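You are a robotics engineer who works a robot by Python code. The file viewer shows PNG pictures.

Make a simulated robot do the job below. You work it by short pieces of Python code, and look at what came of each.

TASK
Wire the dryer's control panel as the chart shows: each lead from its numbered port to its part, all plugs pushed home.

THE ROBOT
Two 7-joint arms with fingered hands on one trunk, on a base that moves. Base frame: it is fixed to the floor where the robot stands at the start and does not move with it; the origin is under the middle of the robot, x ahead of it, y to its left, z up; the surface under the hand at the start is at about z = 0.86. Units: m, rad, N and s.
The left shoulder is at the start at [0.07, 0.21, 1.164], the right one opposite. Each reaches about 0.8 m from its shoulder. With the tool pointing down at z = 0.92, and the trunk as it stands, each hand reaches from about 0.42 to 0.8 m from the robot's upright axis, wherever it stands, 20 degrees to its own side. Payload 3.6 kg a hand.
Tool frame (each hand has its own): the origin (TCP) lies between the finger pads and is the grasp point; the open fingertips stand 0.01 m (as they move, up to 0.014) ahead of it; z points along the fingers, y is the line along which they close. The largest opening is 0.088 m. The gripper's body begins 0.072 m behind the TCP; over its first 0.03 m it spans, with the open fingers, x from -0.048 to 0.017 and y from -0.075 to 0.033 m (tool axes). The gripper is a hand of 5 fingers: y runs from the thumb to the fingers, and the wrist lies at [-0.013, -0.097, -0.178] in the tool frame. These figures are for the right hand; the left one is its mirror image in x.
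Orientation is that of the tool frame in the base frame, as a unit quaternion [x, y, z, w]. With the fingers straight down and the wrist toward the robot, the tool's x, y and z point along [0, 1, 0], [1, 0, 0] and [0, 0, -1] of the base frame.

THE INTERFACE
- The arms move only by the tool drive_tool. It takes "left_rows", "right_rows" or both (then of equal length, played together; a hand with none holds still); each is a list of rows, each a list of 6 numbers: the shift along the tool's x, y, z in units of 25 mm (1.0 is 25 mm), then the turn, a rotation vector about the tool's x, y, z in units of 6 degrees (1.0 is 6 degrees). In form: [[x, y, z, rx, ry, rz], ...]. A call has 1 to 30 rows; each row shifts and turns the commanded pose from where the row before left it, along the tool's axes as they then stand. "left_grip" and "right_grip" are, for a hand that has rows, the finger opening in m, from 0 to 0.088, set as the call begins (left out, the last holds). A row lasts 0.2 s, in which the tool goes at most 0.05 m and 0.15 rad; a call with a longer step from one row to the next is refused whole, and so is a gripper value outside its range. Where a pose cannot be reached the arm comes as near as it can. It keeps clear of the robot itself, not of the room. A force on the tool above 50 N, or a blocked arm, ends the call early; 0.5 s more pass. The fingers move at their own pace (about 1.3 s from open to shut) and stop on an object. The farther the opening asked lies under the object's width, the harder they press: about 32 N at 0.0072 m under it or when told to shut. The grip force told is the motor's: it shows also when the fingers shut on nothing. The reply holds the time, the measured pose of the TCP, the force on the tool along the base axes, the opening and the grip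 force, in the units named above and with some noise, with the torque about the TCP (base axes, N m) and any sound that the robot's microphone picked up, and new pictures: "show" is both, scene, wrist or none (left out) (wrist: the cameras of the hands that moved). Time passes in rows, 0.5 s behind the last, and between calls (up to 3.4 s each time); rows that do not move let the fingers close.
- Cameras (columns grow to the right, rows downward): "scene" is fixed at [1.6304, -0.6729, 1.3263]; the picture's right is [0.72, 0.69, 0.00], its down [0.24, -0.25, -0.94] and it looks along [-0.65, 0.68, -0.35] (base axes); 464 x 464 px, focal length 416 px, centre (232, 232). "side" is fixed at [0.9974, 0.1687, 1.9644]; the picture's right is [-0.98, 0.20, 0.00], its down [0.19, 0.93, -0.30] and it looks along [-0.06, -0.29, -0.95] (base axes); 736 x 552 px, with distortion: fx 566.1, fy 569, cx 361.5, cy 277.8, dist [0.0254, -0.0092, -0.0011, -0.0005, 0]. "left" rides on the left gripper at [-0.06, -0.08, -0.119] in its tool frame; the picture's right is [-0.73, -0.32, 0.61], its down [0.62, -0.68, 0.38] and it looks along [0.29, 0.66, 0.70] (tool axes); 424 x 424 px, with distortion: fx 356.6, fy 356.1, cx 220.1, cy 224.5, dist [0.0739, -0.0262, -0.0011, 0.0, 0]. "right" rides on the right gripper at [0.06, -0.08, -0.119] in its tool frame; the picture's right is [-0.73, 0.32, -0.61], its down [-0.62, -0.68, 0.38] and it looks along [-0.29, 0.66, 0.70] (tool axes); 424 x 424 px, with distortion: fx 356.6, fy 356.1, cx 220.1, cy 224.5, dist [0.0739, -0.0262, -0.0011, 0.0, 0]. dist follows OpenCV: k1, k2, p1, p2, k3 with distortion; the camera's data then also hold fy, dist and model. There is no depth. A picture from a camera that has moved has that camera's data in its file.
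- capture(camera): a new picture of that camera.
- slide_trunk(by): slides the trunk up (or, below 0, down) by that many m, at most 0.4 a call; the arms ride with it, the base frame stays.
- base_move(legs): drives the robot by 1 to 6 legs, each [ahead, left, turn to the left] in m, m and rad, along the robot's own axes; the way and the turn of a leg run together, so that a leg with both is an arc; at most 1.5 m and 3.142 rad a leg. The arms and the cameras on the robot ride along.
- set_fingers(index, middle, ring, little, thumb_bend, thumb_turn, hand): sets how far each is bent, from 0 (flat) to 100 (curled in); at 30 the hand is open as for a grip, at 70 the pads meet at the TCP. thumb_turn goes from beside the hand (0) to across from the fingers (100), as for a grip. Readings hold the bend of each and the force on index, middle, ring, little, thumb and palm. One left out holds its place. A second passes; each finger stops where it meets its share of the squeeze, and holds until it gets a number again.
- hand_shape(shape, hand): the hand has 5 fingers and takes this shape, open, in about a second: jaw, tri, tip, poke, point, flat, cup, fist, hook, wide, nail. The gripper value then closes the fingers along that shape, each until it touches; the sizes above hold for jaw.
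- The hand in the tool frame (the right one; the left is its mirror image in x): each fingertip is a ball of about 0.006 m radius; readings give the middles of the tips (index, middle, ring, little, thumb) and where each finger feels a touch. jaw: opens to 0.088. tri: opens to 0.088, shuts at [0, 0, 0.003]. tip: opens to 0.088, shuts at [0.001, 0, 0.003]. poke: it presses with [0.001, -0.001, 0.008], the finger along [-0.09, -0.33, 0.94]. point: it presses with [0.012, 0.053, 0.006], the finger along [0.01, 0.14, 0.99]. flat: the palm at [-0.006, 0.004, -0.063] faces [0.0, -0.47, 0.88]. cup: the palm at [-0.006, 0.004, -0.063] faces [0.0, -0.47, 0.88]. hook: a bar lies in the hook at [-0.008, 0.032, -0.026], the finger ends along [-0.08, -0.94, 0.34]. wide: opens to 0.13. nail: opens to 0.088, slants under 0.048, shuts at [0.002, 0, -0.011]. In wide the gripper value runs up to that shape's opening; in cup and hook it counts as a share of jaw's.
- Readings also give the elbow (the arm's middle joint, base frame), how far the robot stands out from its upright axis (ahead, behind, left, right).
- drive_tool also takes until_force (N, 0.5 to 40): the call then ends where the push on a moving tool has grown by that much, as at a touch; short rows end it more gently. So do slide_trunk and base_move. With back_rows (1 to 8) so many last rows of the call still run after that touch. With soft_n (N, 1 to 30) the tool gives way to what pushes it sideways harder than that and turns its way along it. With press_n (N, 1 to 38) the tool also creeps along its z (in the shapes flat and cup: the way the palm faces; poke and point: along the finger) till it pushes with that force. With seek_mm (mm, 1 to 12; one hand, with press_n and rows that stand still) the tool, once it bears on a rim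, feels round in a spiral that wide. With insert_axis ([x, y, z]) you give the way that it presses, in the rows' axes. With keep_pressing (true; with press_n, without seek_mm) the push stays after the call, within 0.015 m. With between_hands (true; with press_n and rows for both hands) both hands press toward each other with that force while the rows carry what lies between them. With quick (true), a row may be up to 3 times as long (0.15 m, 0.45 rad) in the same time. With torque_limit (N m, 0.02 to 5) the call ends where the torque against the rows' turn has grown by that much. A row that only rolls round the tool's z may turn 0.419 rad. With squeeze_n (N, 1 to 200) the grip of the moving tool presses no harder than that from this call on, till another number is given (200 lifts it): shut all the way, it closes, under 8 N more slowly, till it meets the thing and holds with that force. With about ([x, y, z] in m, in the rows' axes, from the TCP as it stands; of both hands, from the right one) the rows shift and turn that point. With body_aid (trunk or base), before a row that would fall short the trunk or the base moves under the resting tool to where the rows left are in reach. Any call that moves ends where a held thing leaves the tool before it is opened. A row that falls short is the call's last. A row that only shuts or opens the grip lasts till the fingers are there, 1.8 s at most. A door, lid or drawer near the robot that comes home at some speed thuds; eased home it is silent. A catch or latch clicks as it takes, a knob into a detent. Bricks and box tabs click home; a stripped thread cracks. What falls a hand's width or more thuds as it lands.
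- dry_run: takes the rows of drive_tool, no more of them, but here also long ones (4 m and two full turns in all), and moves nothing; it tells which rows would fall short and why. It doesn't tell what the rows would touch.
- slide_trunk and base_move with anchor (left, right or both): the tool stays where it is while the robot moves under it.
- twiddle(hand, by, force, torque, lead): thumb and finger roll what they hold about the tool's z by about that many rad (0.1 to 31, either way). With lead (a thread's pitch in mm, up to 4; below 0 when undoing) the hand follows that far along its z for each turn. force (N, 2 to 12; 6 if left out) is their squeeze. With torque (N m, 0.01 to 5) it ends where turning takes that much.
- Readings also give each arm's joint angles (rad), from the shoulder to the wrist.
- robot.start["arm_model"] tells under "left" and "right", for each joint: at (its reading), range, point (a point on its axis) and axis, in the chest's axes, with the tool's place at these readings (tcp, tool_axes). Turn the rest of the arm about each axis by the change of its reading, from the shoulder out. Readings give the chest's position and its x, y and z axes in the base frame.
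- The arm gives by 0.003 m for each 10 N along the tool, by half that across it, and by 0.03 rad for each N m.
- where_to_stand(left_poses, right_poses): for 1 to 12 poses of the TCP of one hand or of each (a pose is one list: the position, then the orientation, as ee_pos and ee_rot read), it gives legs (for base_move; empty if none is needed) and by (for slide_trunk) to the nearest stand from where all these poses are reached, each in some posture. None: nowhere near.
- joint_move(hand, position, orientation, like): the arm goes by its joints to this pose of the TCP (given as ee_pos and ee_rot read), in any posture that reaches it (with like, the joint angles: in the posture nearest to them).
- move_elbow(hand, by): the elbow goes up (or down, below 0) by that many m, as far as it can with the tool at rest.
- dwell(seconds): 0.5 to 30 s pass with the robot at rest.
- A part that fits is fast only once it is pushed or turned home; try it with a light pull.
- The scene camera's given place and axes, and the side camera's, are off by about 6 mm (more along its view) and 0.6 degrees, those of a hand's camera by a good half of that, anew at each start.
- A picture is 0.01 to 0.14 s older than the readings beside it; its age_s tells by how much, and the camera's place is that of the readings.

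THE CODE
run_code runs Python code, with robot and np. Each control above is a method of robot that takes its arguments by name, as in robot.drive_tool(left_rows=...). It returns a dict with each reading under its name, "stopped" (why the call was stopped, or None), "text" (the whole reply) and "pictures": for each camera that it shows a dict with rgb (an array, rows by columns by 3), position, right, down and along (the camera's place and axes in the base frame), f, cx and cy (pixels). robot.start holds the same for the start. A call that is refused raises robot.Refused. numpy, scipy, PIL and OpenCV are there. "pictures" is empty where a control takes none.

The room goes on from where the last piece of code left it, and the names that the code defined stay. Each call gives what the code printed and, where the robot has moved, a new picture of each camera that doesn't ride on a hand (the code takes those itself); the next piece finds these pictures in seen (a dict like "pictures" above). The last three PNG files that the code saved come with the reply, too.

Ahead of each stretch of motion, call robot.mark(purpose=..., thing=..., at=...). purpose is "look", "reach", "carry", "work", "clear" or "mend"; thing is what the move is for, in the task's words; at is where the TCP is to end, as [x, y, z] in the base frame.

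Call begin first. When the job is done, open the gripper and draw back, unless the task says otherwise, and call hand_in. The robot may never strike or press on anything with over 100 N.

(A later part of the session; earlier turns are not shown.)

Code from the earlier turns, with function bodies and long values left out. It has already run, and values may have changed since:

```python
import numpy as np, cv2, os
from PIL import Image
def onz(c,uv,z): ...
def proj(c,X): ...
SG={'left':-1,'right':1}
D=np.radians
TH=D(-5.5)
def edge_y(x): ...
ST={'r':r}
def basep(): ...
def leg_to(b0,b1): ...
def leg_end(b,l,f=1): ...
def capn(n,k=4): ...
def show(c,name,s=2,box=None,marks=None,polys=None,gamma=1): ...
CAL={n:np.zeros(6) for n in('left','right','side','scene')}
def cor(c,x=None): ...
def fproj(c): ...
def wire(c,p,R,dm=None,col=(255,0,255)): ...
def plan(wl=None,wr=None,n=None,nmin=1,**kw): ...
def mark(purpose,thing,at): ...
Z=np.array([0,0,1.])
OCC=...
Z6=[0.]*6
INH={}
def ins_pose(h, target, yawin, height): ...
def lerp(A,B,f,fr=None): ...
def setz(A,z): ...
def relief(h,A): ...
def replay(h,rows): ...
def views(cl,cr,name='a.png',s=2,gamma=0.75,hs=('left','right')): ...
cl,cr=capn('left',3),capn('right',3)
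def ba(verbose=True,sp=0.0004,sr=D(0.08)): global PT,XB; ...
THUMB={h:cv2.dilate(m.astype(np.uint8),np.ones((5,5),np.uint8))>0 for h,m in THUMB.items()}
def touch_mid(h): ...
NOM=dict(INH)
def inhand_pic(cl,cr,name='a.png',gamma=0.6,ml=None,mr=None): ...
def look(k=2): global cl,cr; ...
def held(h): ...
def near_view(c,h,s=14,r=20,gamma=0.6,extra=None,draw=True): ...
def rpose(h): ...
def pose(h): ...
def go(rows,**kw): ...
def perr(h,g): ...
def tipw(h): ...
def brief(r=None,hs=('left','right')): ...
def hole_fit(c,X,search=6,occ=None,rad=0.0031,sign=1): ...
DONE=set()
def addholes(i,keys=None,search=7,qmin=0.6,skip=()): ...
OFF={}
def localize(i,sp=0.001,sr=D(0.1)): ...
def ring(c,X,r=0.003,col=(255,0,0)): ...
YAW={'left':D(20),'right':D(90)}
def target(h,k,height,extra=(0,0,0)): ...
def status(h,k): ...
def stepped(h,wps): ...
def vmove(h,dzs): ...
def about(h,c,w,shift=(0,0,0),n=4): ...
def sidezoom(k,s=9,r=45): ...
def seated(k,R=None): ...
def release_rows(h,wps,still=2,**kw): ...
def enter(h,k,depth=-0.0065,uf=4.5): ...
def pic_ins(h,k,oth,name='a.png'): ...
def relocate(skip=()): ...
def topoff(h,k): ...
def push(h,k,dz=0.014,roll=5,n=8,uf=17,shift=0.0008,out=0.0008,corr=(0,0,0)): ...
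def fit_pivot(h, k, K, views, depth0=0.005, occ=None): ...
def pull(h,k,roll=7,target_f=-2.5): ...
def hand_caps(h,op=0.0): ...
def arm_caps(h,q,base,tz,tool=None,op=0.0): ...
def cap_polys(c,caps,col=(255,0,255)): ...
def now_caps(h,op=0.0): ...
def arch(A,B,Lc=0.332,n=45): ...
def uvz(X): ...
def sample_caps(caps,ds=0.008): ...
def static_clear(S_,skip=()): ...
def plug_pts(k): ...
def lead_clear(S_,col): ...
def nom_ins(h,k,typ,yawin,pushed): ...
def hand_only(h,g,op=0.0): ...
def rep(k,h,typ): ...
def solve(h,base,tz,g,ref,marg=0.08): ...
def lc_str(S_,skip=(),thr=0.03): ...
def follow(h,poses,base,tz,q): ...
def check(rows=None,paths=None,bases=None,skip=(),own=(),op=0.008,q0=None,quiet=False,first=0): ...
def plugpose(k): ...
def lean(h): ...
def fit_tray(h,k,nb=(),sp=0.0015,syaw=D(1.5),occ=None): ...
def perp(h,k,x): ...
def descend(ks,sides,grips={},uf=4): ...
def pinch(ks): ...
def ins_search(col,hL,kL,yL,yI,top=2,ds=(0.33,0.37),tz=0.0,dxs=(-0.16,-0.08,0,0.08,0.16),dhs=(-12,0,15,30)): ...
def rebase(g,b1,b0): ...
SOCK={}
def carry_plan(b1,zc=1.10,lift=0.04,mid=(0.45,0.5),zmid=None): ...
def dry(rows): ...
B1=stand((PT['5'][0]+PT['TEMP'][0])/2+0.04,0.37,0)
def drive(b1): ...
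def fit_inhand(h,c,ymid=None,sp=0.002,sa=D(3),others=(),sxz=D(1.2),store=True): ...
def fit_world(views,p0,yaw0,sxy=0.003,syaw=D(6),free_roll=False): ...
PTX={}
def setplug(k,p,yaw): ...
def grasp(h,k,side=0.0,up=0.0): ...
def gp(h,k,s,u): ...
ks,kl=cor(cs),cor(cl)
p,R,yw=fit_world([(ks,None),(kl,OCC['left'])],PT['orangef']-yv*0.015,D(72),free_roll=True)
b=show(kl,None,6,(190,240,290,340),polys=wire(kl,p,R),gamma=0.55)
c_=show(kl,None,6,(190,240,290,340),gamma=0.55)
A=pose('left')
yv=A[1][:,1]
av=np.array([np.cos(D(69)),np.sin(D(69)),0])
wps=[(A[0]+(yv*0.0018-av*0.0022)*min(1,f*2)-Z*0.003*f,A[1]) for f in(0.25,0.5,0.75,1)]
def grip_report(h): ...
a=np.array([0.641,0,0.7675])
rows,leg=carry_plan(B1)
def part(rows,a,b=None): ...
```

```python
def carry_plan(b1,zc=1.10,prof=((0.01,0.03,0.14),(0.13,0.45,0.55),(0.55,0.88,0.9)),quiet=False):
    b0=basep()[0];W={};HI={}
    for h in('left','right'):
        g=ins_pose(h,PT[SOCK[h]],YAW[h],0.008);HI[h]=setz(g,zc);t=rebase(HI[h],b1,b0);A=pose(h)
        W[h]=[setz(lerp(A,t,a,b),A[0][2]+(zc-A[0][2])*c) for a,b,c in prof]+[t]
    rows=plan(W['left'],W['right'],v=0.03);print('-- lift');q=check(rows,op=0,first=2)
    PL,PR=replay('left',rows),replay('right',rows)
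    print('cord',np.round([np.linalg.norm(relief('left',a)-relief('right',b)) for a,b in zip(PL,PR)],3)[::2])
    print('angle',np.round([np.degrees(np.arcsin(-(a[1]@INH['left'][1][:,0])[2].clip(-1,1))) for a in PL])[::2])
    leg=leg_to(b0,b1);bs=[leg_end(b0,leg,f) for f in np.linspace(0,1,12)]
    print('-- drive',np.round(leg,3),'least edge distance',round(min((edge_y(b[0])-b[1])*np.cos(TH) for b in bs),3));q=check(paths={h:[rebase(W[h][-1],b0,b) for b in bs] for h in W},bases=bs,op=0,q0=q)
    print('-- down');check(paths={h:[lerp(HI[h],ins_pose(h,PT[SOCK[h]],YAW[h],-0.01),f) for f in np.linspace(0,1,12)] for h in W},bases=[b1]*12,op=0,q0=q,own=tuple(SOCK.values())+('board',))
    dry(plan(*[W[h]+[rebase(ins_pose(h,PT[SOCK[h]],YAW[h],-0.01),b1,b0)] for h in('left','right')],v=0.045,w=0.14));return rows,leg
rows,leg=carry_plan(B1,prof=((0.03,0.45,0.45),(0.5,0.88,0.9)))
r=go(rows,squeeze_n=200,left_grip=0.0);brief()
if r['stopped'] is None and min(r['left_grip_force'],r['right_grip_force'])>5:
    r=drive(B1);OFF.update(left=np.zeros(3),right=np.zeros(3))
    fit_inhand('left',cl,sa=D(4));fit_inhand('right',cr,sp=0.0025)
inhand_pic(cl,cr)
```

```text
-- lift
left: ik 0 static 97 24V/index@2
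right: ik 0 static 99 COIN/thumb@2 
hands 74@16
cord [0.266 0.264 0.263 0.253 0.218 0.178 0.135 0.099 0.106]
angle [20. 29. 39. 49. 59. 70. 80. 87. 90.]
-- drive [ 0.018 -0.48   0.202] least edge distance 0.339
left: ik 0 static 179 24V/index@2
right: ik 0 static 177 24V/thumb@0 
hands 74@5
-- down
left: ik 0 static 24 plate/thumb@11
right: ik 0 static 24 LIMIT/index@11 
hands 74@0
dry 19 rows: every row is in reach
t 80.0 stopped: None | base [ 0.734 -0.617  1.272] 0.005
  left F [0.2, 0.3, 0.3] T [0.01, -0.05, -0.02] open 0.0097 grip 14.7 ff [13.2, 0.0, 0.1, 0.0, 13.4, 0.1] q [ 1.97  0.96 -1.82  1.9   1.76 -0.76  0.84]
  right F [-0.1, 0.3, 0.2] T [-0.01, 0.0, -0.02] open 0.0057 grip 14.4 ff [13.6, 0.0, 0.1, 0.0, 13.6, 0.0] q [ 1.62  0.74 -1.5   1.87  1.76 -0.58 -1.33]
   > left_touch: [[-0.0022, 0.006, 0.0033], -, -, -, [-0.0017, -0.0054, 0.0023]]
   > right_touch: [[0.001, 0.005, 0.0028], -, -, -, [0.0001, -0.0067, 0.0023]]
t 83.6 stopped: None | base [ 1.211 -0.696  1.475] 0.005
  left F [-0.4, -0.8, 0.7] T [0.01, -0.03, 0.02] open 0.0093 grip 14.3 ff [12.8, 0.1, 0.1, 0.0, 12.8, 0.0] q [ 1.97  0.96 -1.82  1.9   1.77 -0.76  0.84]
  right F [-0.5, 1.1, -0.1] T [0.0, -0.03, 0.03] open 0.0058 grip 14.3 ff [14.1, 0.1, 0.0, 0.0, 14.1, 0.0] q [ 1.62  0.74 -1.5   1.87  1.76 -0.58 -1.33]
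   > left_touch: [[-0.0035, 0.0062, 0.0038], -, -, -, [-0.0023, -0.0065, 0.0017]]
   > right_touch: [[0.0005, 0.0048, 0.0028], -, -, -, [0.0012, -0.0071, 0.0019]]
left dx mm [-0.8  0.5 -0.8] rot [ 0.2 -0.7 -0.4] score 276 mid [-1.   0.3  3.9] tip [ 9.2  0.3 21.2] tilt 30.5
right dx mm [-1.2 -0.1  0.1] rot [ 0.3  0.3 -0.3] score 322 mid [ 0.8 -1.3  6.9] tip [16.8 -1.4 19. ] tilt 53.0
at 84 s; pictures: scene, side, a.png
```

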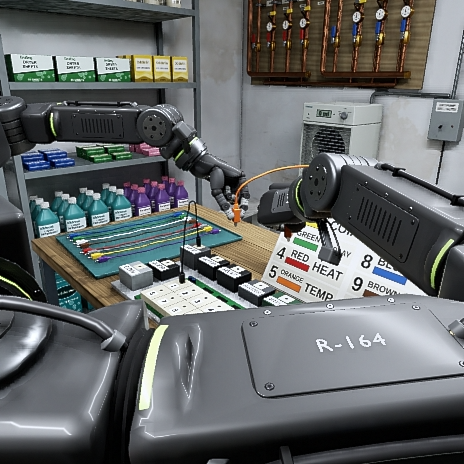

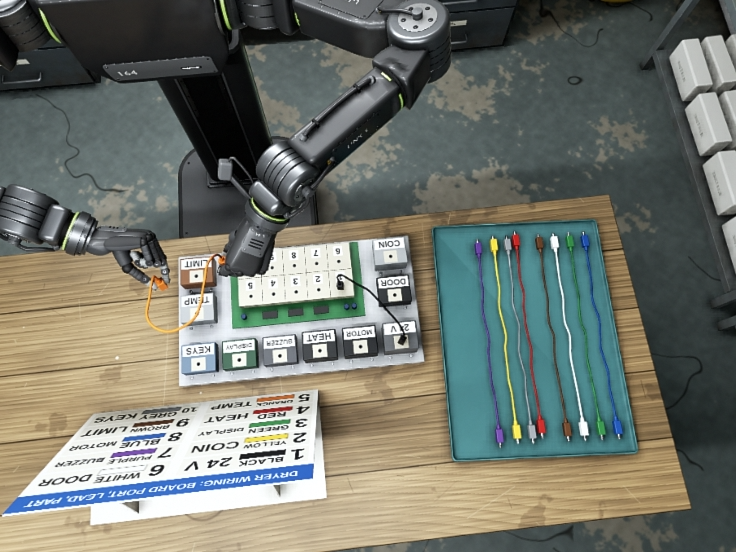

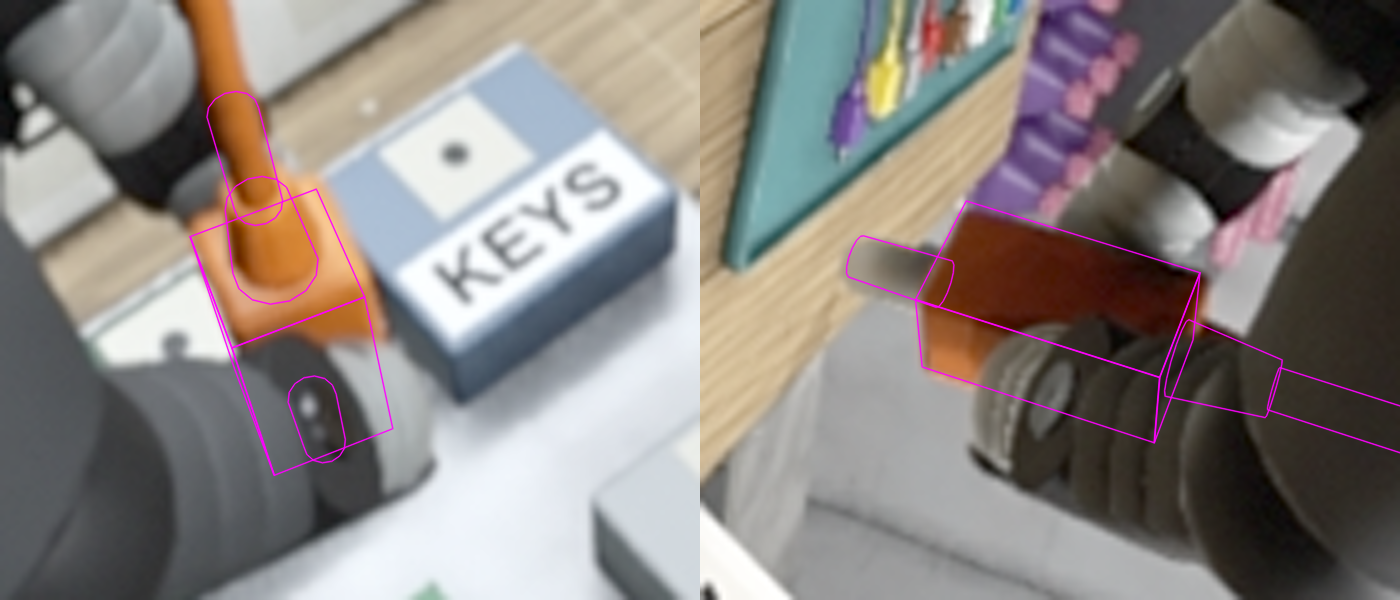

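```python
look(3);cs=capn('side',3);cc=capn('scene',3)
a=show(cs,None,6,(120,230,260,360),gamma=0.7);b=show(cc,None,6,(210,130,350,260),gamma=0.7)
Image.fromarray(np.hstack([a,b])).save('a.png');views(cl,cr,'b.png')
```

```text
at 84 s; pictures: a.png, b.png
```

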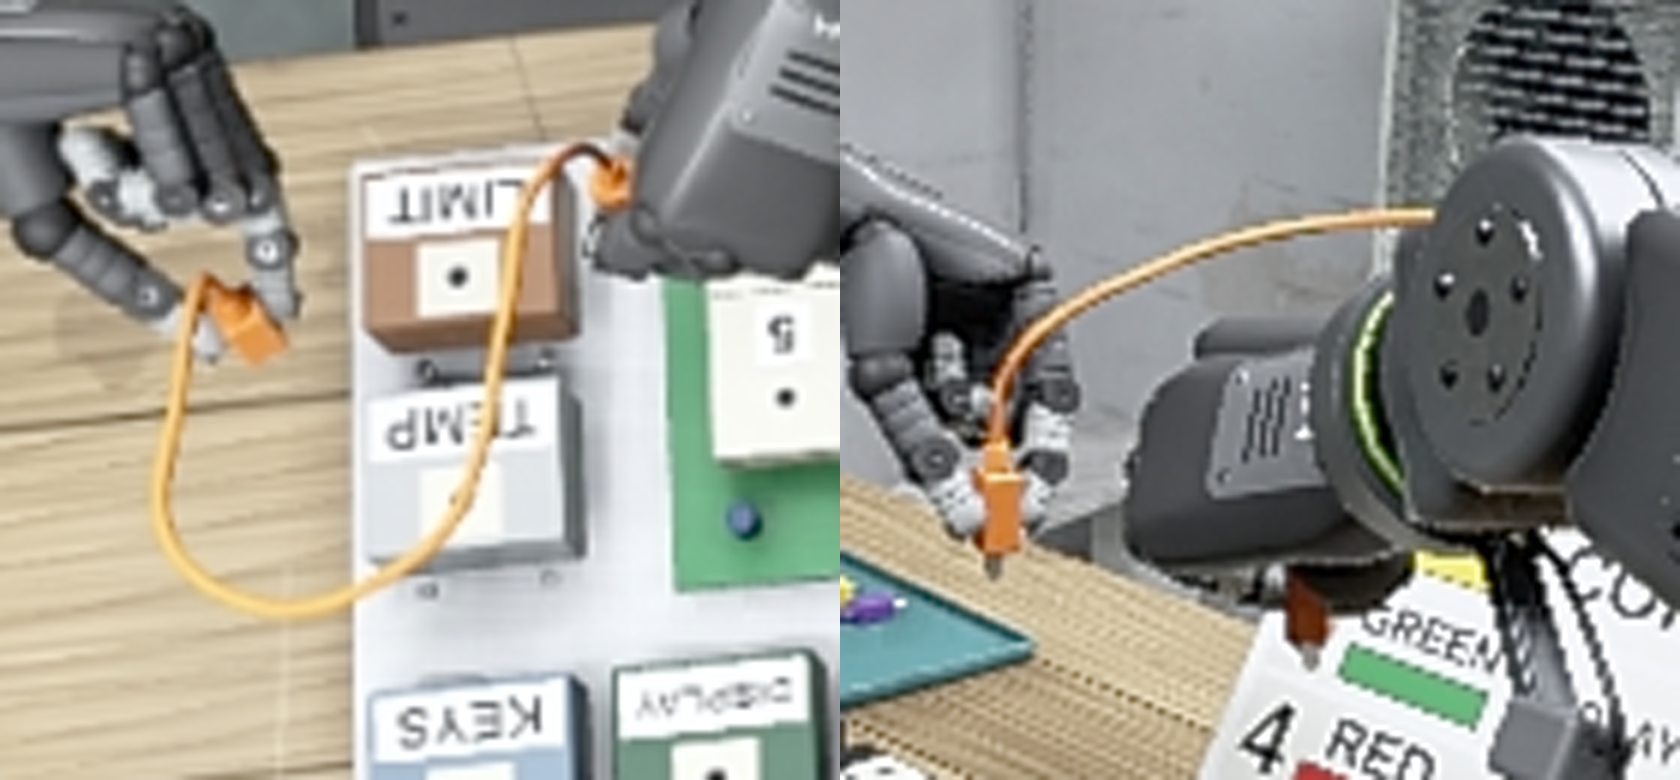

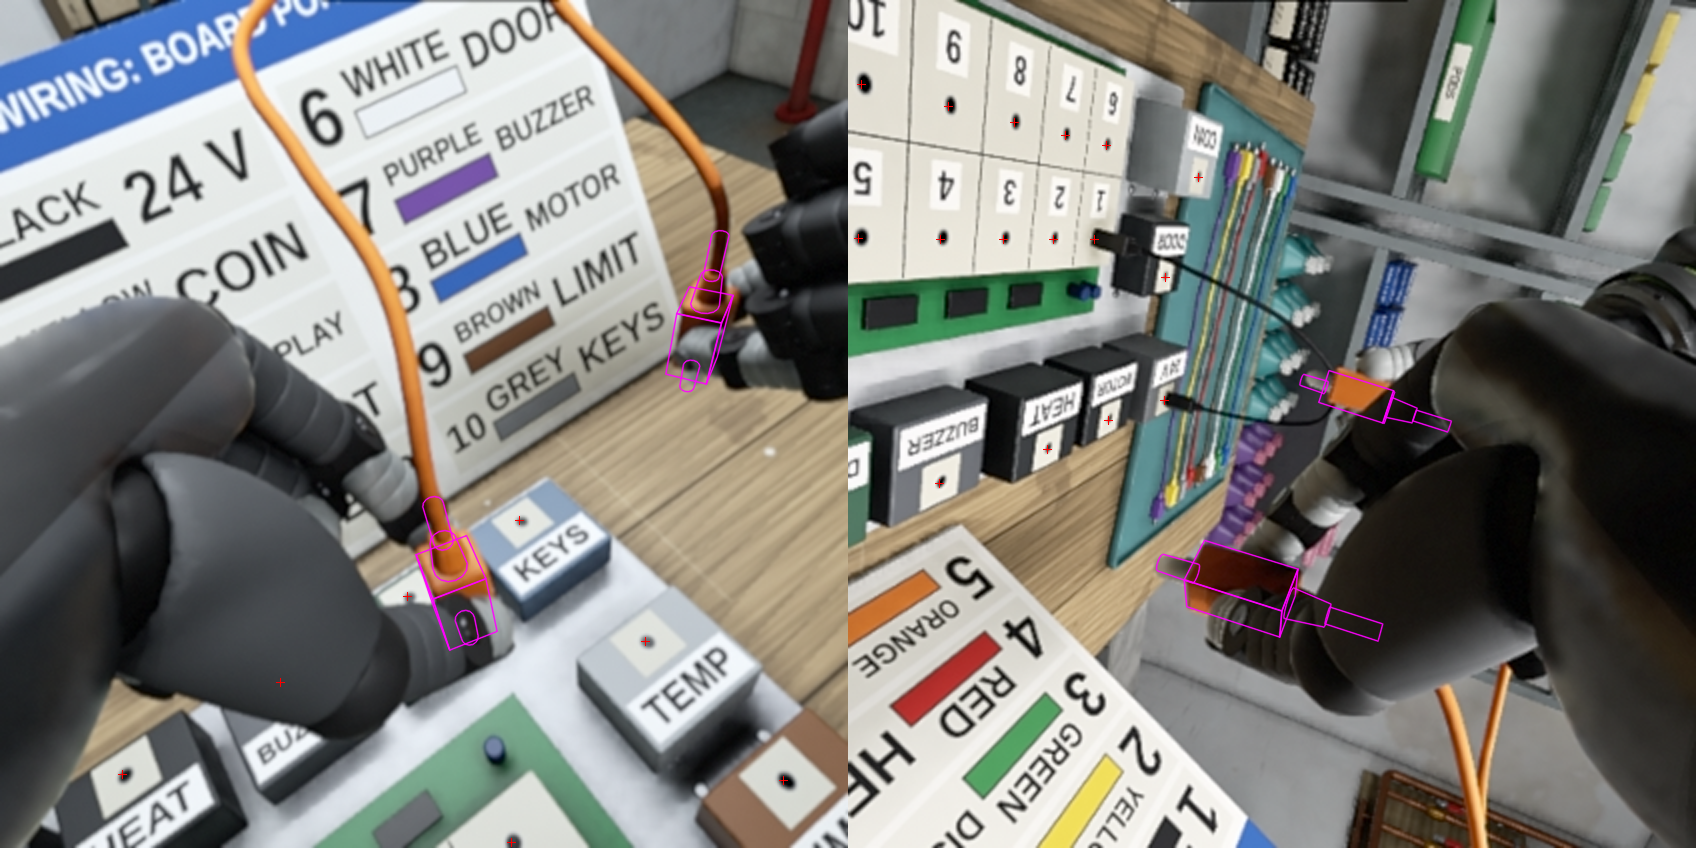

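```python
def curve_z(c1,pts1,c2,poly2,zr=(0.88,1.3)):
    poly2=np.array(poly2,float);t=np.linspace(0,len(poly2)-1,400);P2=np.array([np.interp(t,np.arange(len(poly2)),poly2[:,i]) for i in(0,1)]).T;out=[]
    for uv in pts1:
        zs=np.linspace(*zr,300);X=np.array([onz(c1,uv,z) for z in zs]);d=np.linalg.norm(fproj(c2)(X)[:,None]-P2[None],axis=2).min(1);i=d.argmin();out.append(np.r_[X[i],d[i]])
    return np.array(out)
sp_=np.array([(525,200),(495,380),(460,510),(380,580),(290,610),(200,580),(160,500),(175,400)])/6+[120,230]
pc=(np.array([(995,400),(1010,355),(1050,320),(1120,280),(1200,245),(1300,222),(1430,215),(1560,215)])-[840,0])/6+[210,130]
Xc=curve_z(cor(cs),sp_[:5],cor(cc),pc,(1.1,1.25));print(np.c_[uvz(Xc[:,:3]),Xc[:,3]])
print(uvz(onz(cor(cs),sp_[5:],1.18)));print(uvz(pose('left')[0]),uvz(pose('right')[0]))
K=relocate();keep={k:PT[k].copy() for k in PTX};ba(sp=0.001,sr=D(0.1));PT.update(keep)
```

```text
[[0.1023 0.0752 1.1577 0.1074]
 [0.107  0.1247 1.1707 0.1101]
 [0.1148 0.1567 1.1742 0.2061]
 [0.133  0.1722 1.1763 0.0593]
 [0.1529 0.1779 1.1793 0.2017]]
[[0.1734 0.1689 1.18  ]
 [0.1828 0.1489 1.18  ]
 [0.1796 0.1249 1.18  ]]
[0.0897 0.0541 1.0996] [0.1919 0.0737 1.0985]
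22 left 5:[1.3 0.6] q0.91; LIMIT:[1.8 0.2] q0.93; TEMP:[1.2 0.2] q0.92; KEYS:[1.1 0.5] q0.94; DISPLAY:[1.1 0.5] q0.93; HEAT:[1.6 0.5] q0.93
23 right 2:[ 0.6 -0.6] q0.81; 3:[ 0.9 -0.7] q0.86; 4:[ 1.1 -0.7] q0.89; 5:[ 1.5 -0.7] q0.93; 6:[ 0.5 -0.5] q0.82; 7:[ 0.7 -0.6] q0.83; 8:[ 0.9 -0.4] q0.84; 9:[ 1.2 -0.4] q0.87; 10:[ 1.6 -0.3] q0.92; BUZZER:[ 0.9 -1. ] q0.86; HEAT:[ 0.6 -1. ] q0.78; MOTOR:[ 0.6 -1. ] q0.74; DOOR:[ 0.3 -1.2] q0.85 X; COIN:[ 0.4 -0.8] q0.67
left true-minus-assumed TCP mm [-0.6  0.7  0.4] res 0.2
right true-minus-assumed TCP mm [1.4 0.1 0.1] res 0.2
left [ 2.8 -1.9  2.3] [ 0.   -0.12  0.16] sd [0.7 0.7 0.9]
right [ 2.1  0.1 -5.5] [ 0.02  0.18 -0.08] sd [0.5 0.5 0.7]
panel [ 1.0584 -0.2046 -0.1051  0.044   0.0541  0.8945  0.076   0.1762  0.19    0.0061  0.0811] sd [0.0005 0.0005 0.0014 0.0001 0.0002 0.0005]
z parts [0.9185 0.9105 0.9106 0.8985 0.8987 0.8989 0.9125 0.9006 0.9045 0.9046] plug z 0.8696
{12: ('l', 1, 0.84), 13: ('r', 5, 1.2), 14: ('l', 2, 2.52), 15: ('r', 5, 1.15), 16: ('l', 2, 1.72), 17: ('r', 5, 1.73), 18: ('l', 2, 0.52), 19: ('r', 5, 1.78), 20: ('l', 2, 1.37), 21: ('r', 5, 0.96), 22: ('l', 6, 0.65), 23: ('r', 13, 0.67)}
at 84 s; pictures: none, as the robot has not moved
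```

```python
HANDM={h:(OCC[h]|THUMB[h]) for h in OCC}
def fit_both(K,hs=('left','right'),sa=D(3.5)):
    for h in hs:
        o='right' if h=='left' else 'left';k=K[o];X=held(h)[0];d=X-k['position'];oth=[]
        if d@k['along']>0.75*np.linalg.norm(d):
            u,v=proj(k,X)
            if 8<u<416 and 8<v<416 and not HANDM[o][int(v),int(u)] and abs(held(h)[1][:,0]@d)<0.6*np.linalg.norm(d): oth=[(k,HANDM[o])]
        print('2 views' if oth else '1 view',end=' ');fit_inhand(h,cl if h=='left' else cr,others=oth,sa=sa)
def fit_pic(K,hs=('left','right'),name='a.png'):
    ims=[]
    for h in hs:
        p,R=held(h);p=p+OFF[h]
        for n in(h,'right' if h=='left' else 'left'):
            k=K[n];d=p-k['position']
            if d@k['along']<0.75*np.linalg.norm(d):continue
            u,v=np.round(proj(k,p+R[:,0]*0.005)).astype(int)
            if not(8<u<416 and 8<v<416) or (n!=h and HANDM[n][v,u]):continue
            s=4 if n==h else 6;rr=216//s;u=min(max(u,rr),424-rr);v=min(max(v,rr),424-rr)
            ims.append(show(k,None,s,(u-rr,v-rr,u+rr,v+rr),gamma=0.6,polys=wire(k,p,R)+[ring(k,PT[SOCK[h]])]))
    Image.fromarray(np.hstack(ims)).save(name)
K={'left':cor(cl,CAL['left']+localize(22)),'right':cor(cr,CAL['right']+localize(23))};fit_both(K)
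def lower(height=0.007,via=None):
    G={h:target(h,SOCK[h],height) for h in INH};W={h:(via[h] if via and h in via else [])+[(G[h][0]+Z*0.02,G[h][1]),G[h]] for h in G}
    rows=plan(W.get('left'),W.get('right'),v=0.025);r=go(rows);brief();K=relocate([SOCK[h] for h in INH if abs(INH[h][1][0,0])<0.7 and INH[h][1][0,0]*SG[h]<0]);fit_both(K,list(INH))
    for h in INH:status(h,SOCK[h])
    fit_pic(K,list(INH));return K
mark('carry','orange lead',target('right','TEMP',0.007)[0]);K=lower()
```

```text
left true-minus-assumed TCP mm [-0.5  0.4  0.1] res 0.1
right true-minus-assumed TCP mm [1.  0.3 0.1] res 0.2
2 views left dx mm [-1.7  0.1 -2.2] rot [ 0.8 -0.3  0.3] score 439 mid [-2.  -0.1  2.5] tip [ 8.3 -0.3 19.7] tilt 30.9
1 view right dx mm [-1.  -0.2 -0.2] rot [ 0.2  0.4 -0.3] score 319 mid [ 1.  -1.3  6.7] tip [17.  -1.5 18.7] tilt 53.0
t 85.9 stopped: None | base [ 1.211 -0.696  1.475] 0.005
  left F [0.0, -1.2, -0.4] T [0.04, -0.01, 0.03] open 0.0093 grip 14.4 ff [12.7, 0.0, 0.0, 0.0, 12.8, 0.1] q [ 1.66  0.94 -2.    1.88  1.36 -0.39  0.97]
  right F [-0.2, 0.4, 0.1] T [-0.01, -0.03, 0.03] open 0.0058 grip 14.5 ff [14.2, 0.1, 0.0, 0.1, 14.2, 0.0] q [ 1.33  0.7  -1.62  1.78  1.66 -0.36 -1.5 ]
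   > left_touch: [[-0.0032, 0.0053, 0.0031], -, -, -, [-0.003, -0.0055, 0.002]]
   > right_touch: [[0.0015, 0.0051, 0.0034], -, -, -, [0.0004, -0.0072, 0.0012]]
24 left TEMP:[-1.6 -2. ] q0.77; KEYS:[-0.9 -1. ] q0.87; DISPLAY:[-1.1 -1.1] q0.91
25 right 4:[-1.2  0.6] q0.81 X; 8:[-1.1  0.6] q0.74 X; 9:[-1.  -0.1] q0.73; 10:[-1.3 -0.3] q0.73; LIMIT:[-2.4 -1.4] q0.89; TEMP:[-2.5 -0.6] q0.75; DISPLAY:[-1.7  0. ] q0.68
left true-minus-assumed TCP mm [-0.1 -1.1 -0.5] res 0.4
right true-minus-assumed TCP mm [-0.5  0.3  0.9] res 0.3
2 views right dx mm [-1.1 -0.3 -0.8] rot [0.9 1.5 0.4] score 472 mid [ 1.  -1.4  6. ] tip [17.2 -1.5 17.7] tilt 54.2
2 views left dx mm [-2.1  0.2 -2.3] rot [ 1.2 -0.8 -0.3] score 441 mid [-2.3  0.1  2.4] tip [ 7.9 -0.3 19.7] tilt 30.5
right TEMP tip-hole mm [ 0.8 -0.6  8.2] axis [ 0.005 -0.016 -1.   ]
left 5 tip-hole mm [-0.4  0.   7.7] axis [ 0.001 -0.014 -1.   ]
at 86 s; pictures: scene, side, a.png
```

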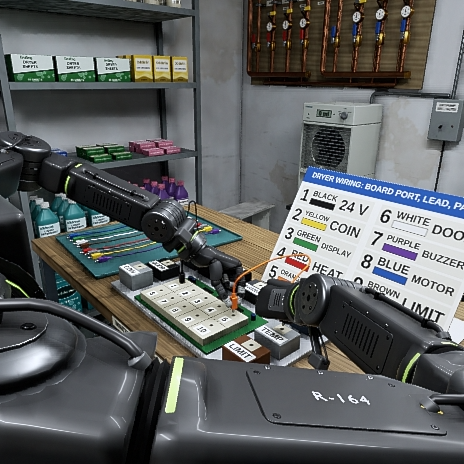

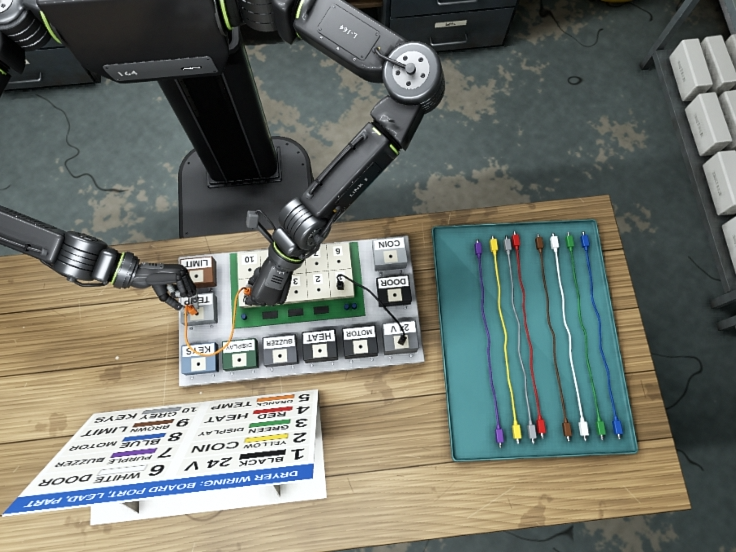

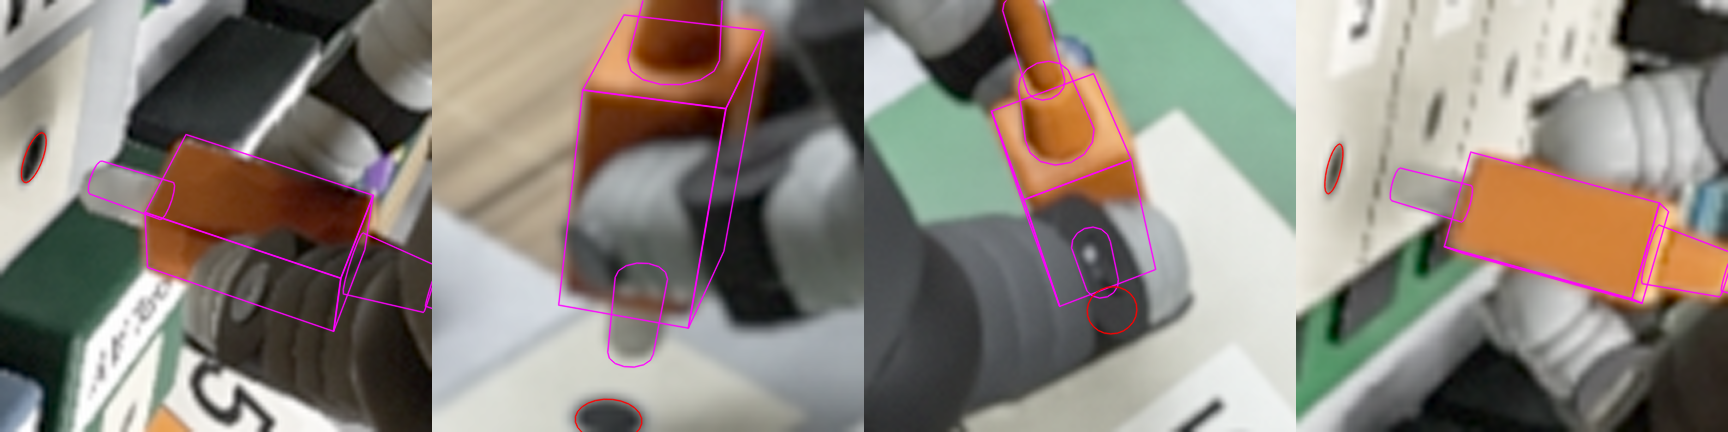

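```python
def snapped(r): return 'snap' in r['text']
def seat(h,roll,dz=0.0145):
    k=SOCK[h];mark('work',LEAD+' lead',target(h,k,-0.009)[0])
    r=enter(h,k);K=relocate([k]);keepN=NOM[h];NOM[h]=INH[h];fit_both(K,[h],sa=D(2));NOM[h]=keepN;status(h,k);d=topoff(h,k);t=tipw(h)+OFF[h]-PT[k]
    if t[2]>-0.0016 or np.hypot(t[0],t[1])>0.0018:
        print('NOT SURE IT IS IN');fit_pic(K,[h]);return False
    r=push(h,k,dz=dz-max(0,-t[2]-0.003),roll=roll,corr=d*0.7,shift=0.0015,n=9);s=snapped(r)
    K=relocate([k]);o='right' if h=='left' else 'left';vs=[h]
    dd=PT[k]-K[o]['position']
    if dd@K[o]['along']>0.75*np.linalg.norm(dd):
        u,v=proj(K[o],PT[k]+Z*0.01)
        if 8<u<416 and 8<v<416 and not HANDM[o][int(v),int(u)]:vs.append(o)
    fit_pivot(h,k,K,vs,depth0=0.0085 if s else 0.005);return s
LEAD='orange'
ok=seat('right',8)
```

```text
t 88.0 stopped: stopped in row 7 (right hand): the force on the tool changed by as much as was asked; the commanded pose now lies on the row's line, as far along as the tool got | base [ 1.209 -0.695  1.475] 0.004
  right F [-1.5, -0.2, 0.0] T [-0.01, 0.0, 0.01] open 0.0042 grip 29.0 ff [27.0, 0.1, 0.0, 0.0, 25.6, 0.0] q [ 1.29  0.69 -1.6   1.76  1.69 -0.35 -1.57]
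   > left_touch: [[-0.0014, 0.0063, 0.0028], -, -, -, [-0.0033, -0.0059, 0.0023]]
   > right_touch: [[0.0016, 0.0061, 0.0035], -, -, -, [-0.0001, -0.006, 0.0026]]
   > stopped in row 7 (right hand): the force on the tool changed by as much as was asked; the commanded pose now lies on the row's line, as far along as the tool got
right TEMP tip-hole mm [-0.2 -1.  -1.5] axis [-0.001 -0.011 -1.   ]
26 left KEYS:[ 0.1 -0. ] q0.86; DISPLAY:[-0.5 -0. ] q0.90
27 right 5:[1.4 0. ] q0.70; 10:[ 1.3 -0.4] q0.70; LIMIT:[ 1.5 -1. ] q0.81
left true-minus-assumed TCP mm [ 0.2  0.1 -0.2] res 0.2
right true-minus-assumed TCP mm [-0.2  0.5 -0.7] res 0.3
1 view right dx mm [-0.5 -0.3  1.1] rot [ 1.  -1.9 -1. ] score 294 mid [ 0.4 -0.3  7.1] tip [16.3 -0.8 19.4] tilt 52.3
right TEMP tip-hole mm [-1.2  0.7 -3.3] axis [ 0.008  0.029 -1.   ]
right grip point over hole mm [-1.4  0.  20.7]
t 90.2 stopped: None | base [ 1.209 -0.696  1.475] 0.005
  right F [0.0, -0.5, 15.0] T [0.02, 0.14, -0.01] open 0.0071 grip 31.9 ff [25.4, 0.0, 0.0, 0.0, 26.9, 0.1] q [ 1.09  0.7  -1.4   1.7   1.96 -0.41 -1.89]
   > left_touch: [[-0.0011, 0.0058, 0.0033], -, -, -, [0.0012, -0.0049, 0.0016]]
   > right_touch: [[-0.0007, 0.0112, 0.0028], -, -, -, [-0.0036, 0.0004, -0.0001]]
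tips [0.0, 0.0141, 0.0039] [-0.0048, -0.0022, -0.0013]
28 left KEYS:[-0.7  0.3] q0.87; DISPLAY:[-0.9  0.3] q0.91
29 right 
left true-minus-assumed TCP mm [ 0.5 -0.2  0. ] res 0.1
right no holes seen
lean to index 5.6 deg, toward wrist 3.8 deg, depth 4.4 mm, spin -12, score 445
at 90 s; pictures: scene, side, a.png
```

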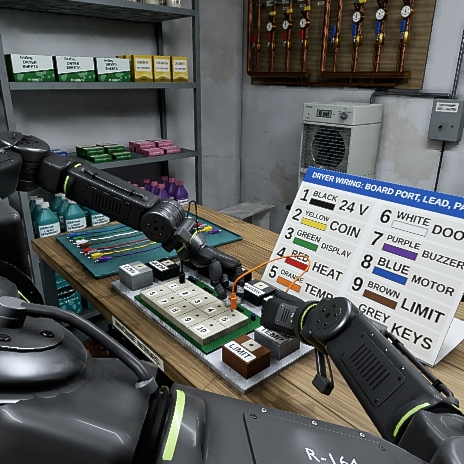

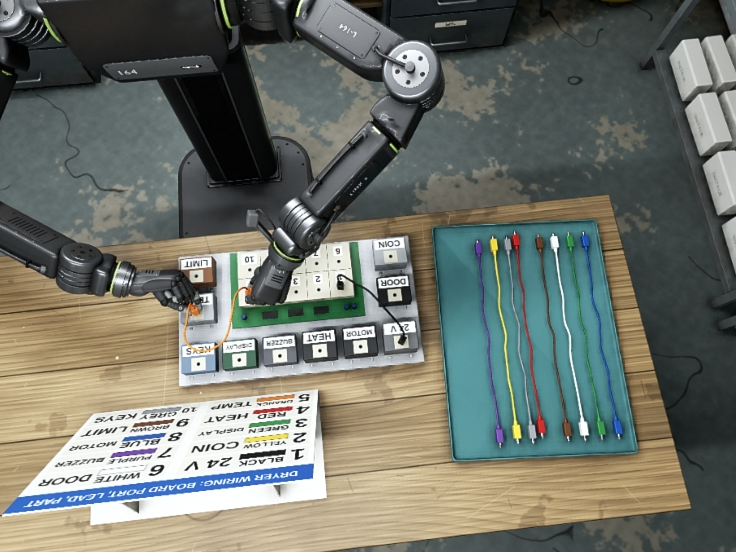

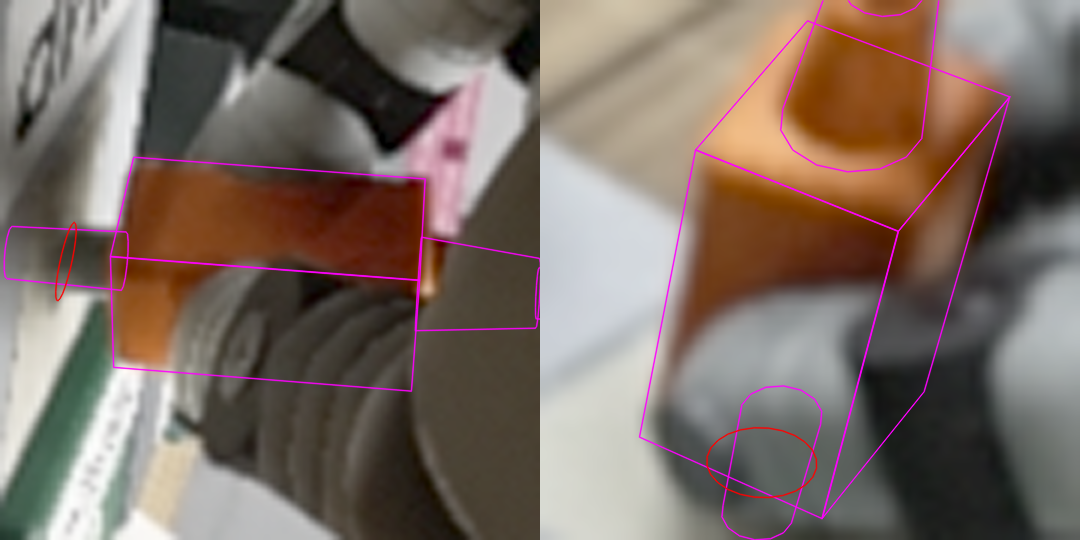

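```python
def views_for(h,k,K):
    o='right' if h=='left' else 'left';vs=[h];dd=PT[k]-K[o]['position']
    if dd@K[o]['along']>0.75*np.linalg.norm(dd):
        u,v=proj(K[o],PT[k]+Z*0.01)
        if 8<u<416 and 8<v<416 and not HANDM[o][int(v),int(u)]:vs.append(o)
    return vs
def straighten(h,roll,out=0.0,dz=0.001,shift=0.001):
    k=SOCK[h];r=push(h,k,dz=dz,roll=roll,n=5,uf=10,shift=shift,out=out);s=snapped(r);K=relocate([k]);fit_pivot(h,k,K,views_for(h,k,K),depth0=0.0085 if s else 0.005);return s
print(cr['position'])
ok=straighten('right',5.5,out=-0.0012)
```

```text
[ 1.3858 -0.2377  0.927 ]
t 91.6 stopped: None | base [ 1.21  -0.697  1.475] 0.004
  right F [-0.5, -0.2, 9.3] T [0.0, 0.03, 0.05] open 0.0079 grip 32.3 ff [25.7, 0.0, 0.0, 0.1, 25.5, 0.1] q [ 0.98  0.69 -1.28  1.65  2.08 -0.46 -2.02]
   > left_touch: [[0.0002, 0.0055, 0.0032], -, -, -, [0.0013, -0.0057, 0.0018]]
   > right_touch: [[0.0009, 0.0118, 0.003], -, -, -, [-0.0014, 0.0002, -0.0001]]
   > heard: snap
tips [0.0, 0.0141, 0.0039] [-0.0021, -0.0038, -0.0017]
30 left KEYS:[-0.7  0.2] q0.88; DISPLAY:[-0.9  0.2] q0.91
31 right 
left true-minus-assumed TCP mm [ 0.5 -0.2 -0.1] res 0.1
right no holes seen
lean to index -1.2 deg, toward wrist 1.8 deg, depth 9.0 mm, spin -12, score 351
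at 92 s; pictures: scene, side, a.png
```

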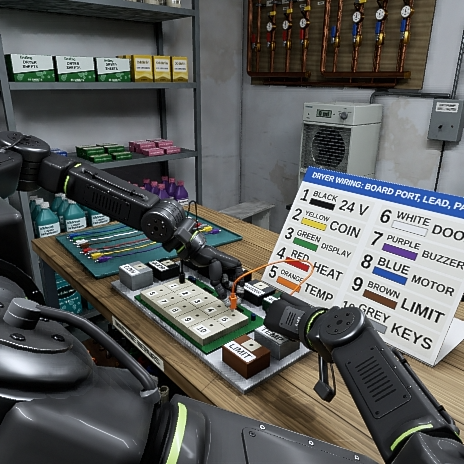

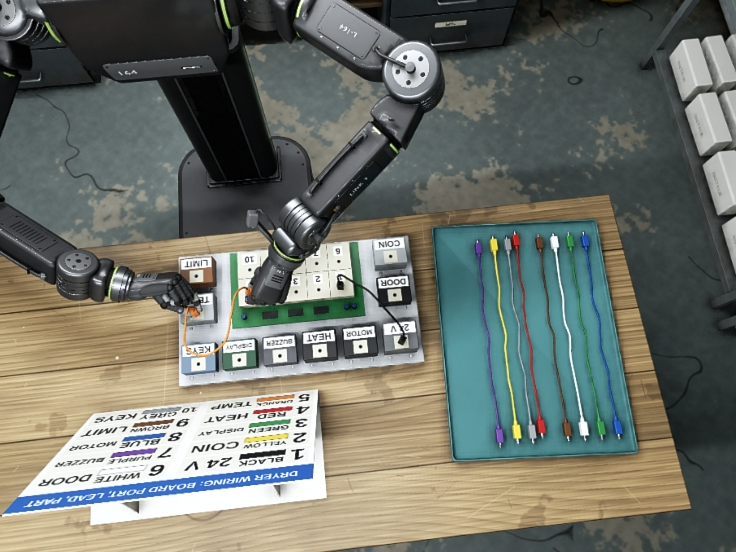

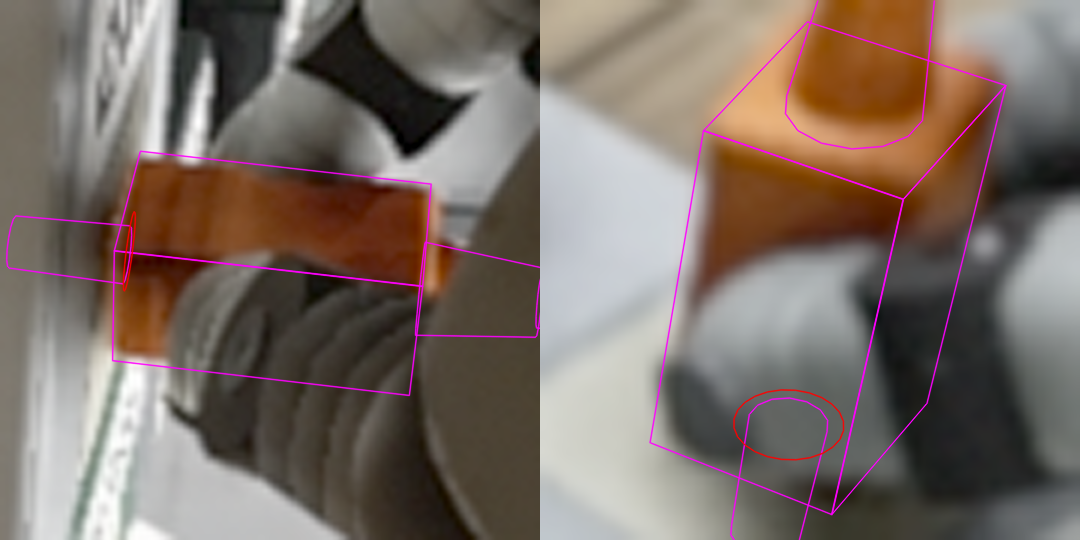

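```python
def let_go(h,dist=0.06,up=0.04,grip=0.024,dirv=None):
    p,R=pose(h);t=touch_mid(h);yc=t[1] if t is not None else 0
    l=lean(h) if dirv is None else dirv;y=R[:,1]*yc*0.7
    g=(p+y+l*dist+Z*up,R);mark('clear',LEAD+' lead',g[0])
    rows=plan(**{'wl' if h=='left' else 'wr':[(p+y+l*0.015+Z*0.006,R),g]},v=0.02)
    rows={h+'_rows':[Z6]*2+rows[h+'_rows']};r=go(rows,**{h+'_grip':grip});brief(hs=[h]);INH.pop(h);DONE.add(SOCK[h]);return r
mark('work','orange lead',pose('right')[0]+Z*0.006)
r=pull('right','TEMP',roll=8)
if r['right_wrist_force'][2]<-1.0:
    let_go('right')
    K=relocate(['5']);fit_both(K,['left']);status('left','5');fit_pic(K,['left'])
```

```text
t 93.5 stopped: None | base [ 1.21  -0.694  1.475] 0.004
  right F [-0.5, 2.7, -3.4] T [0.03, -0.05, 0.03] open 0.009 grip 32.3 ff [23.3, 0.1, 0.0, 0.0, 23.6, 0.0] q [ 1.17  0.7  -1.48  1.71  1.92 -0.39 -1.82]
   > left_touch: [[-0.0014, 0.0056, 0.0034], -, -, -, [-0.0007, -0.0062, 0.002]]
   > right_touch: [[0.0012, 0.0103, 0.0029], -, -, -, [0.0027, -0.0022, 0.0008]]
tips [0.0001, 0.0118, 0.0031] [0.0034, -0.005, 0.0]
t 97.0 stopped: None | base [ 1.21  -0.694  1.475] 0.004
  right F [0.2, 0.3, -0.3] T [-0.01, 0.02, 0.0] open 0.0249 grip 0.0 ff [0.0, 0.0, 0.0, 0.1, 0.0, 0.0] q [ 1.3   0.9  -1.58  2.    1.78 -0.33 -1.58]
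   > left_touch: [[-0.0009, 0.0059, 0.0025], -, -, -, [0.0005, -0.006, 0.0027]]
32 left KEYS:[-2.   0.4] q0.88; DISPLAY:[-2.2  0.4] q0.91
33 right 3:[ 0.2 -0.3] q0.65; 4:[0.1 0. ] q0.77; 8:[ 0.2 -0.2] q0.73 X; 9:[ 0.3 -0.2] q0.69; 10:[0.4 0.2] q0.73; LIMIT:[ 0.6 -0.1] q0.84; DISPLAY:[-0.2  0.1] q0.66
left true-minus-assumed TCP mm [ 1.2 -0.7 -0.1] res 0.1
right true-minus-assumed TCP mm [-0.   0.1 -0.2] res 0.3
2 views left dx mm [-0.3  0.4 -2.7] rot [ 0.8  1.1 -0.8] score 538 mid [-0.5  0.3  2.1] tip [10.2 -0.  19. ] tilt 32.3
left 5 tip-hole mm [-2.6  1.   7.3] axis [-0.028  0.002 -1.   ]
at 97 s; pictures: scene, side, a.png
```

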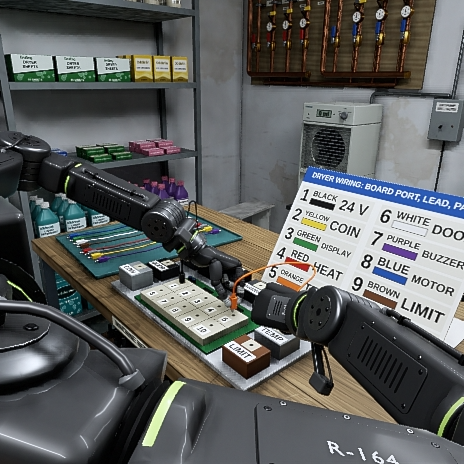

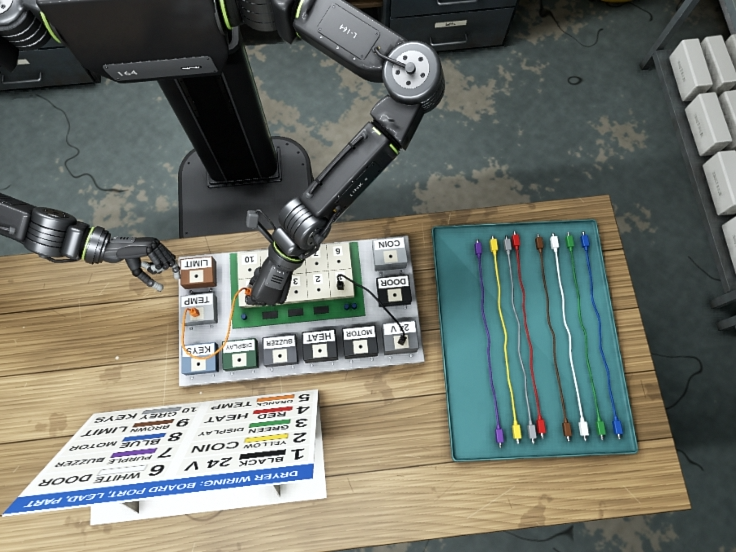

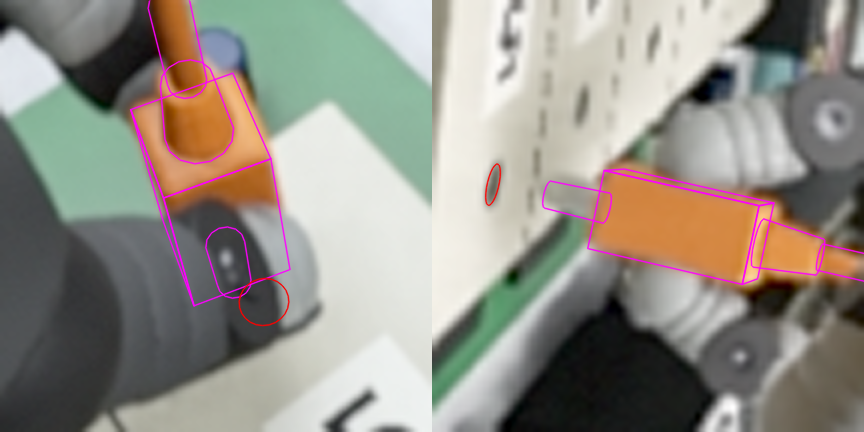

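```python
def push2(h,k,dz=0.0135,roll0=2,roll=7,shift=0.0015,out=0.0003,corr=(0,0,0),uf=19):
    p,R=pose(h);y=R[:,1].copy();y[2]=0;y/=np.linalg.norm(y);ax=np.cross(y,Z);l=lean(h);c=PT[k]-OFF[h];cr_=np.array(corr,float).copy();cr_[2]=0;wps=[]
    for a,b in[(f/6,0) for f in range(1,7)]+[(1,f/5) for f in range(1,6)]:
        Q=cv2.Rodrigues(ax*D(roll0*a+roll*b))[0];wps.append((c+Q@(p-c)-Z*(dz*a+0.001*b)-y*shift*(a+b)/2+(l*out-cr_)*a,Q@R))
    r=go(stepped(h,wps),until_force=uf);brief(hs=[h]);print('tips',r[h+'_fingertips'][0],r[h+'_fingertips'][4]);return r
def seat(h,roll=7,roll0=2,dz=0.0135):
    k=SOCK[h];mark('work',LEAD+' lead',target(h,k,-0.009)[0])
    r=enter(h,k);K=relocate([k]);keepN=NOM[h];NOM[h]=INH[h];fit_both(K,[h],sa=D(2));NOM[h]=keepN;status(h,k);d=topoff(h,k);t=tipw(h)+OFF[h]-PT[k]
    if t[2]>-0.0016 or np.hypot(t[0],t[1])>0.0018:
        print('NOT SURE IT IS IN');fit_pic(K,[h]);return False
    r=push2(h,k,dz=dz-max(0,-t[2]-0.003),roll0=roll0,roll=roll,corr=d*0.7);s=snapped(r)
    K=relocate([k]);fit_pivot(h,k,K,views_for(h,k,K),depth0=0.0085 if s else 0.005);return s
ok=seat('left')
```

```text
t 99.0 stopped: stopped in row 7 (left hand): the force on the tool changed by as much as was asked; the commanded pose now lies on the row's line, as far along as the tool got | base [ 1.21  -0.694  1.475] 0.004
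  left F [0.5, -0.4, 0.4] T [0.01, -0.02, 0.03] open 0.0064 grip 27.5 ff [25.3, 0.0, 0.0, 0.0, 24.7, 0.0] q [ 1.62  0.93 -2.    1.86  1.35 -0.36  0.96]
   > left_touch: [[-0.0011, 0.0063, 0.0027], -, -, -, [0.0, -0.0053, 0.0022]]
   > stopped in row 7 (left hand): the force on the tool changed by as much as was asked; the commanded pose now lies on the row's line, as far along as the tool got
left 5 tip-hole mm [ 0.3 -1.4 -2.6] axis [-0.004 -0.003 -1.   ]
34 left KEYS:[0.7 0.6] q0.89; DISPLAY:[0.3 0.7] q0.90
35 right 3:[ 0.3 -0.6] q0.71 X; 4:[0.7 2.5] q0.45 X; 8:[-0.   0.6] q0.72; 9:[0.2 0.6] q0.69; 10:[0.2 0.6] q0.72; LIMIT:[0.4 0.6] q0.84; DISPLAY:[-0.1  0.7] q0.62
left true-minus-assumed TCP mm [0.1 0.5 0.2] res 0.2
right true-minus-assumed TCP mm [-0.2 -0.3 -0.2] res 0.1
2 views left dx mm [ 0.4  0.4 -0.2] rot [ 0.7  0.1 -0.2] score 585 mid [-0.1  1.   1.9] tip [10.7  0.4 18.8] tilt 32.5
left 5 tip-hole mm [-1.1  0.4 -2.3] axis [-0.01  -0.013 -1.   ]
left grip point over hole mm [-0.9  0.7 21.7]
t 101.9 stopped: None | base [ 1.211 -0.696  1.475] 0.005
  left F [-0.6, 0.6, 8.5] T [0.04, -0.04, 0.0] open 0.0102 grip 32.0 ff [27.2, 0.0, 0.0, 0.0, 27.5, 0.0] q [ 1.4   1.01 -1.82  1.93  0.88 -0.3   1.21]
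   > left_touch: [[-0.0003, 0.0108, 0.0037], -, -, -, [-0.0011, -0.0009, 0.0012]]
   > heard: snap
tips [0.0001, 0.0138, 0.0026] [-0.0004, -0.0042, -0.0001]
36 left 10:[2.3 3.9] q0.89; KEYS:[0.9 0.9] q0.83; DISPLAY:[0.6 1. ] q0.87
37 right 3:[-2.5  2.5] q0.63; 4:[-1.9 -5.6] q0.59 X; 8:[-2.6 -4.5] q0.51 X; 9:[0.1 0.4] q0.71; 10:[0.1 0.6] q0.73; LIMIT:[0.2 0.7] q0.82; DISPLAY:[-0.2  0.8] q0.66
left true-minus-assumed TCP mm [0.3 1.2 0.3] res 0.1
right true-minus-assumed TCP mm [-0.1 -0.4 -0.1] res 2.3
lean to index 0.9 deg, toward wrist -1.2 deg, depth 8.3 mm, spin -1, score 540
at 102 s; pictures: scene, side, a.png
```

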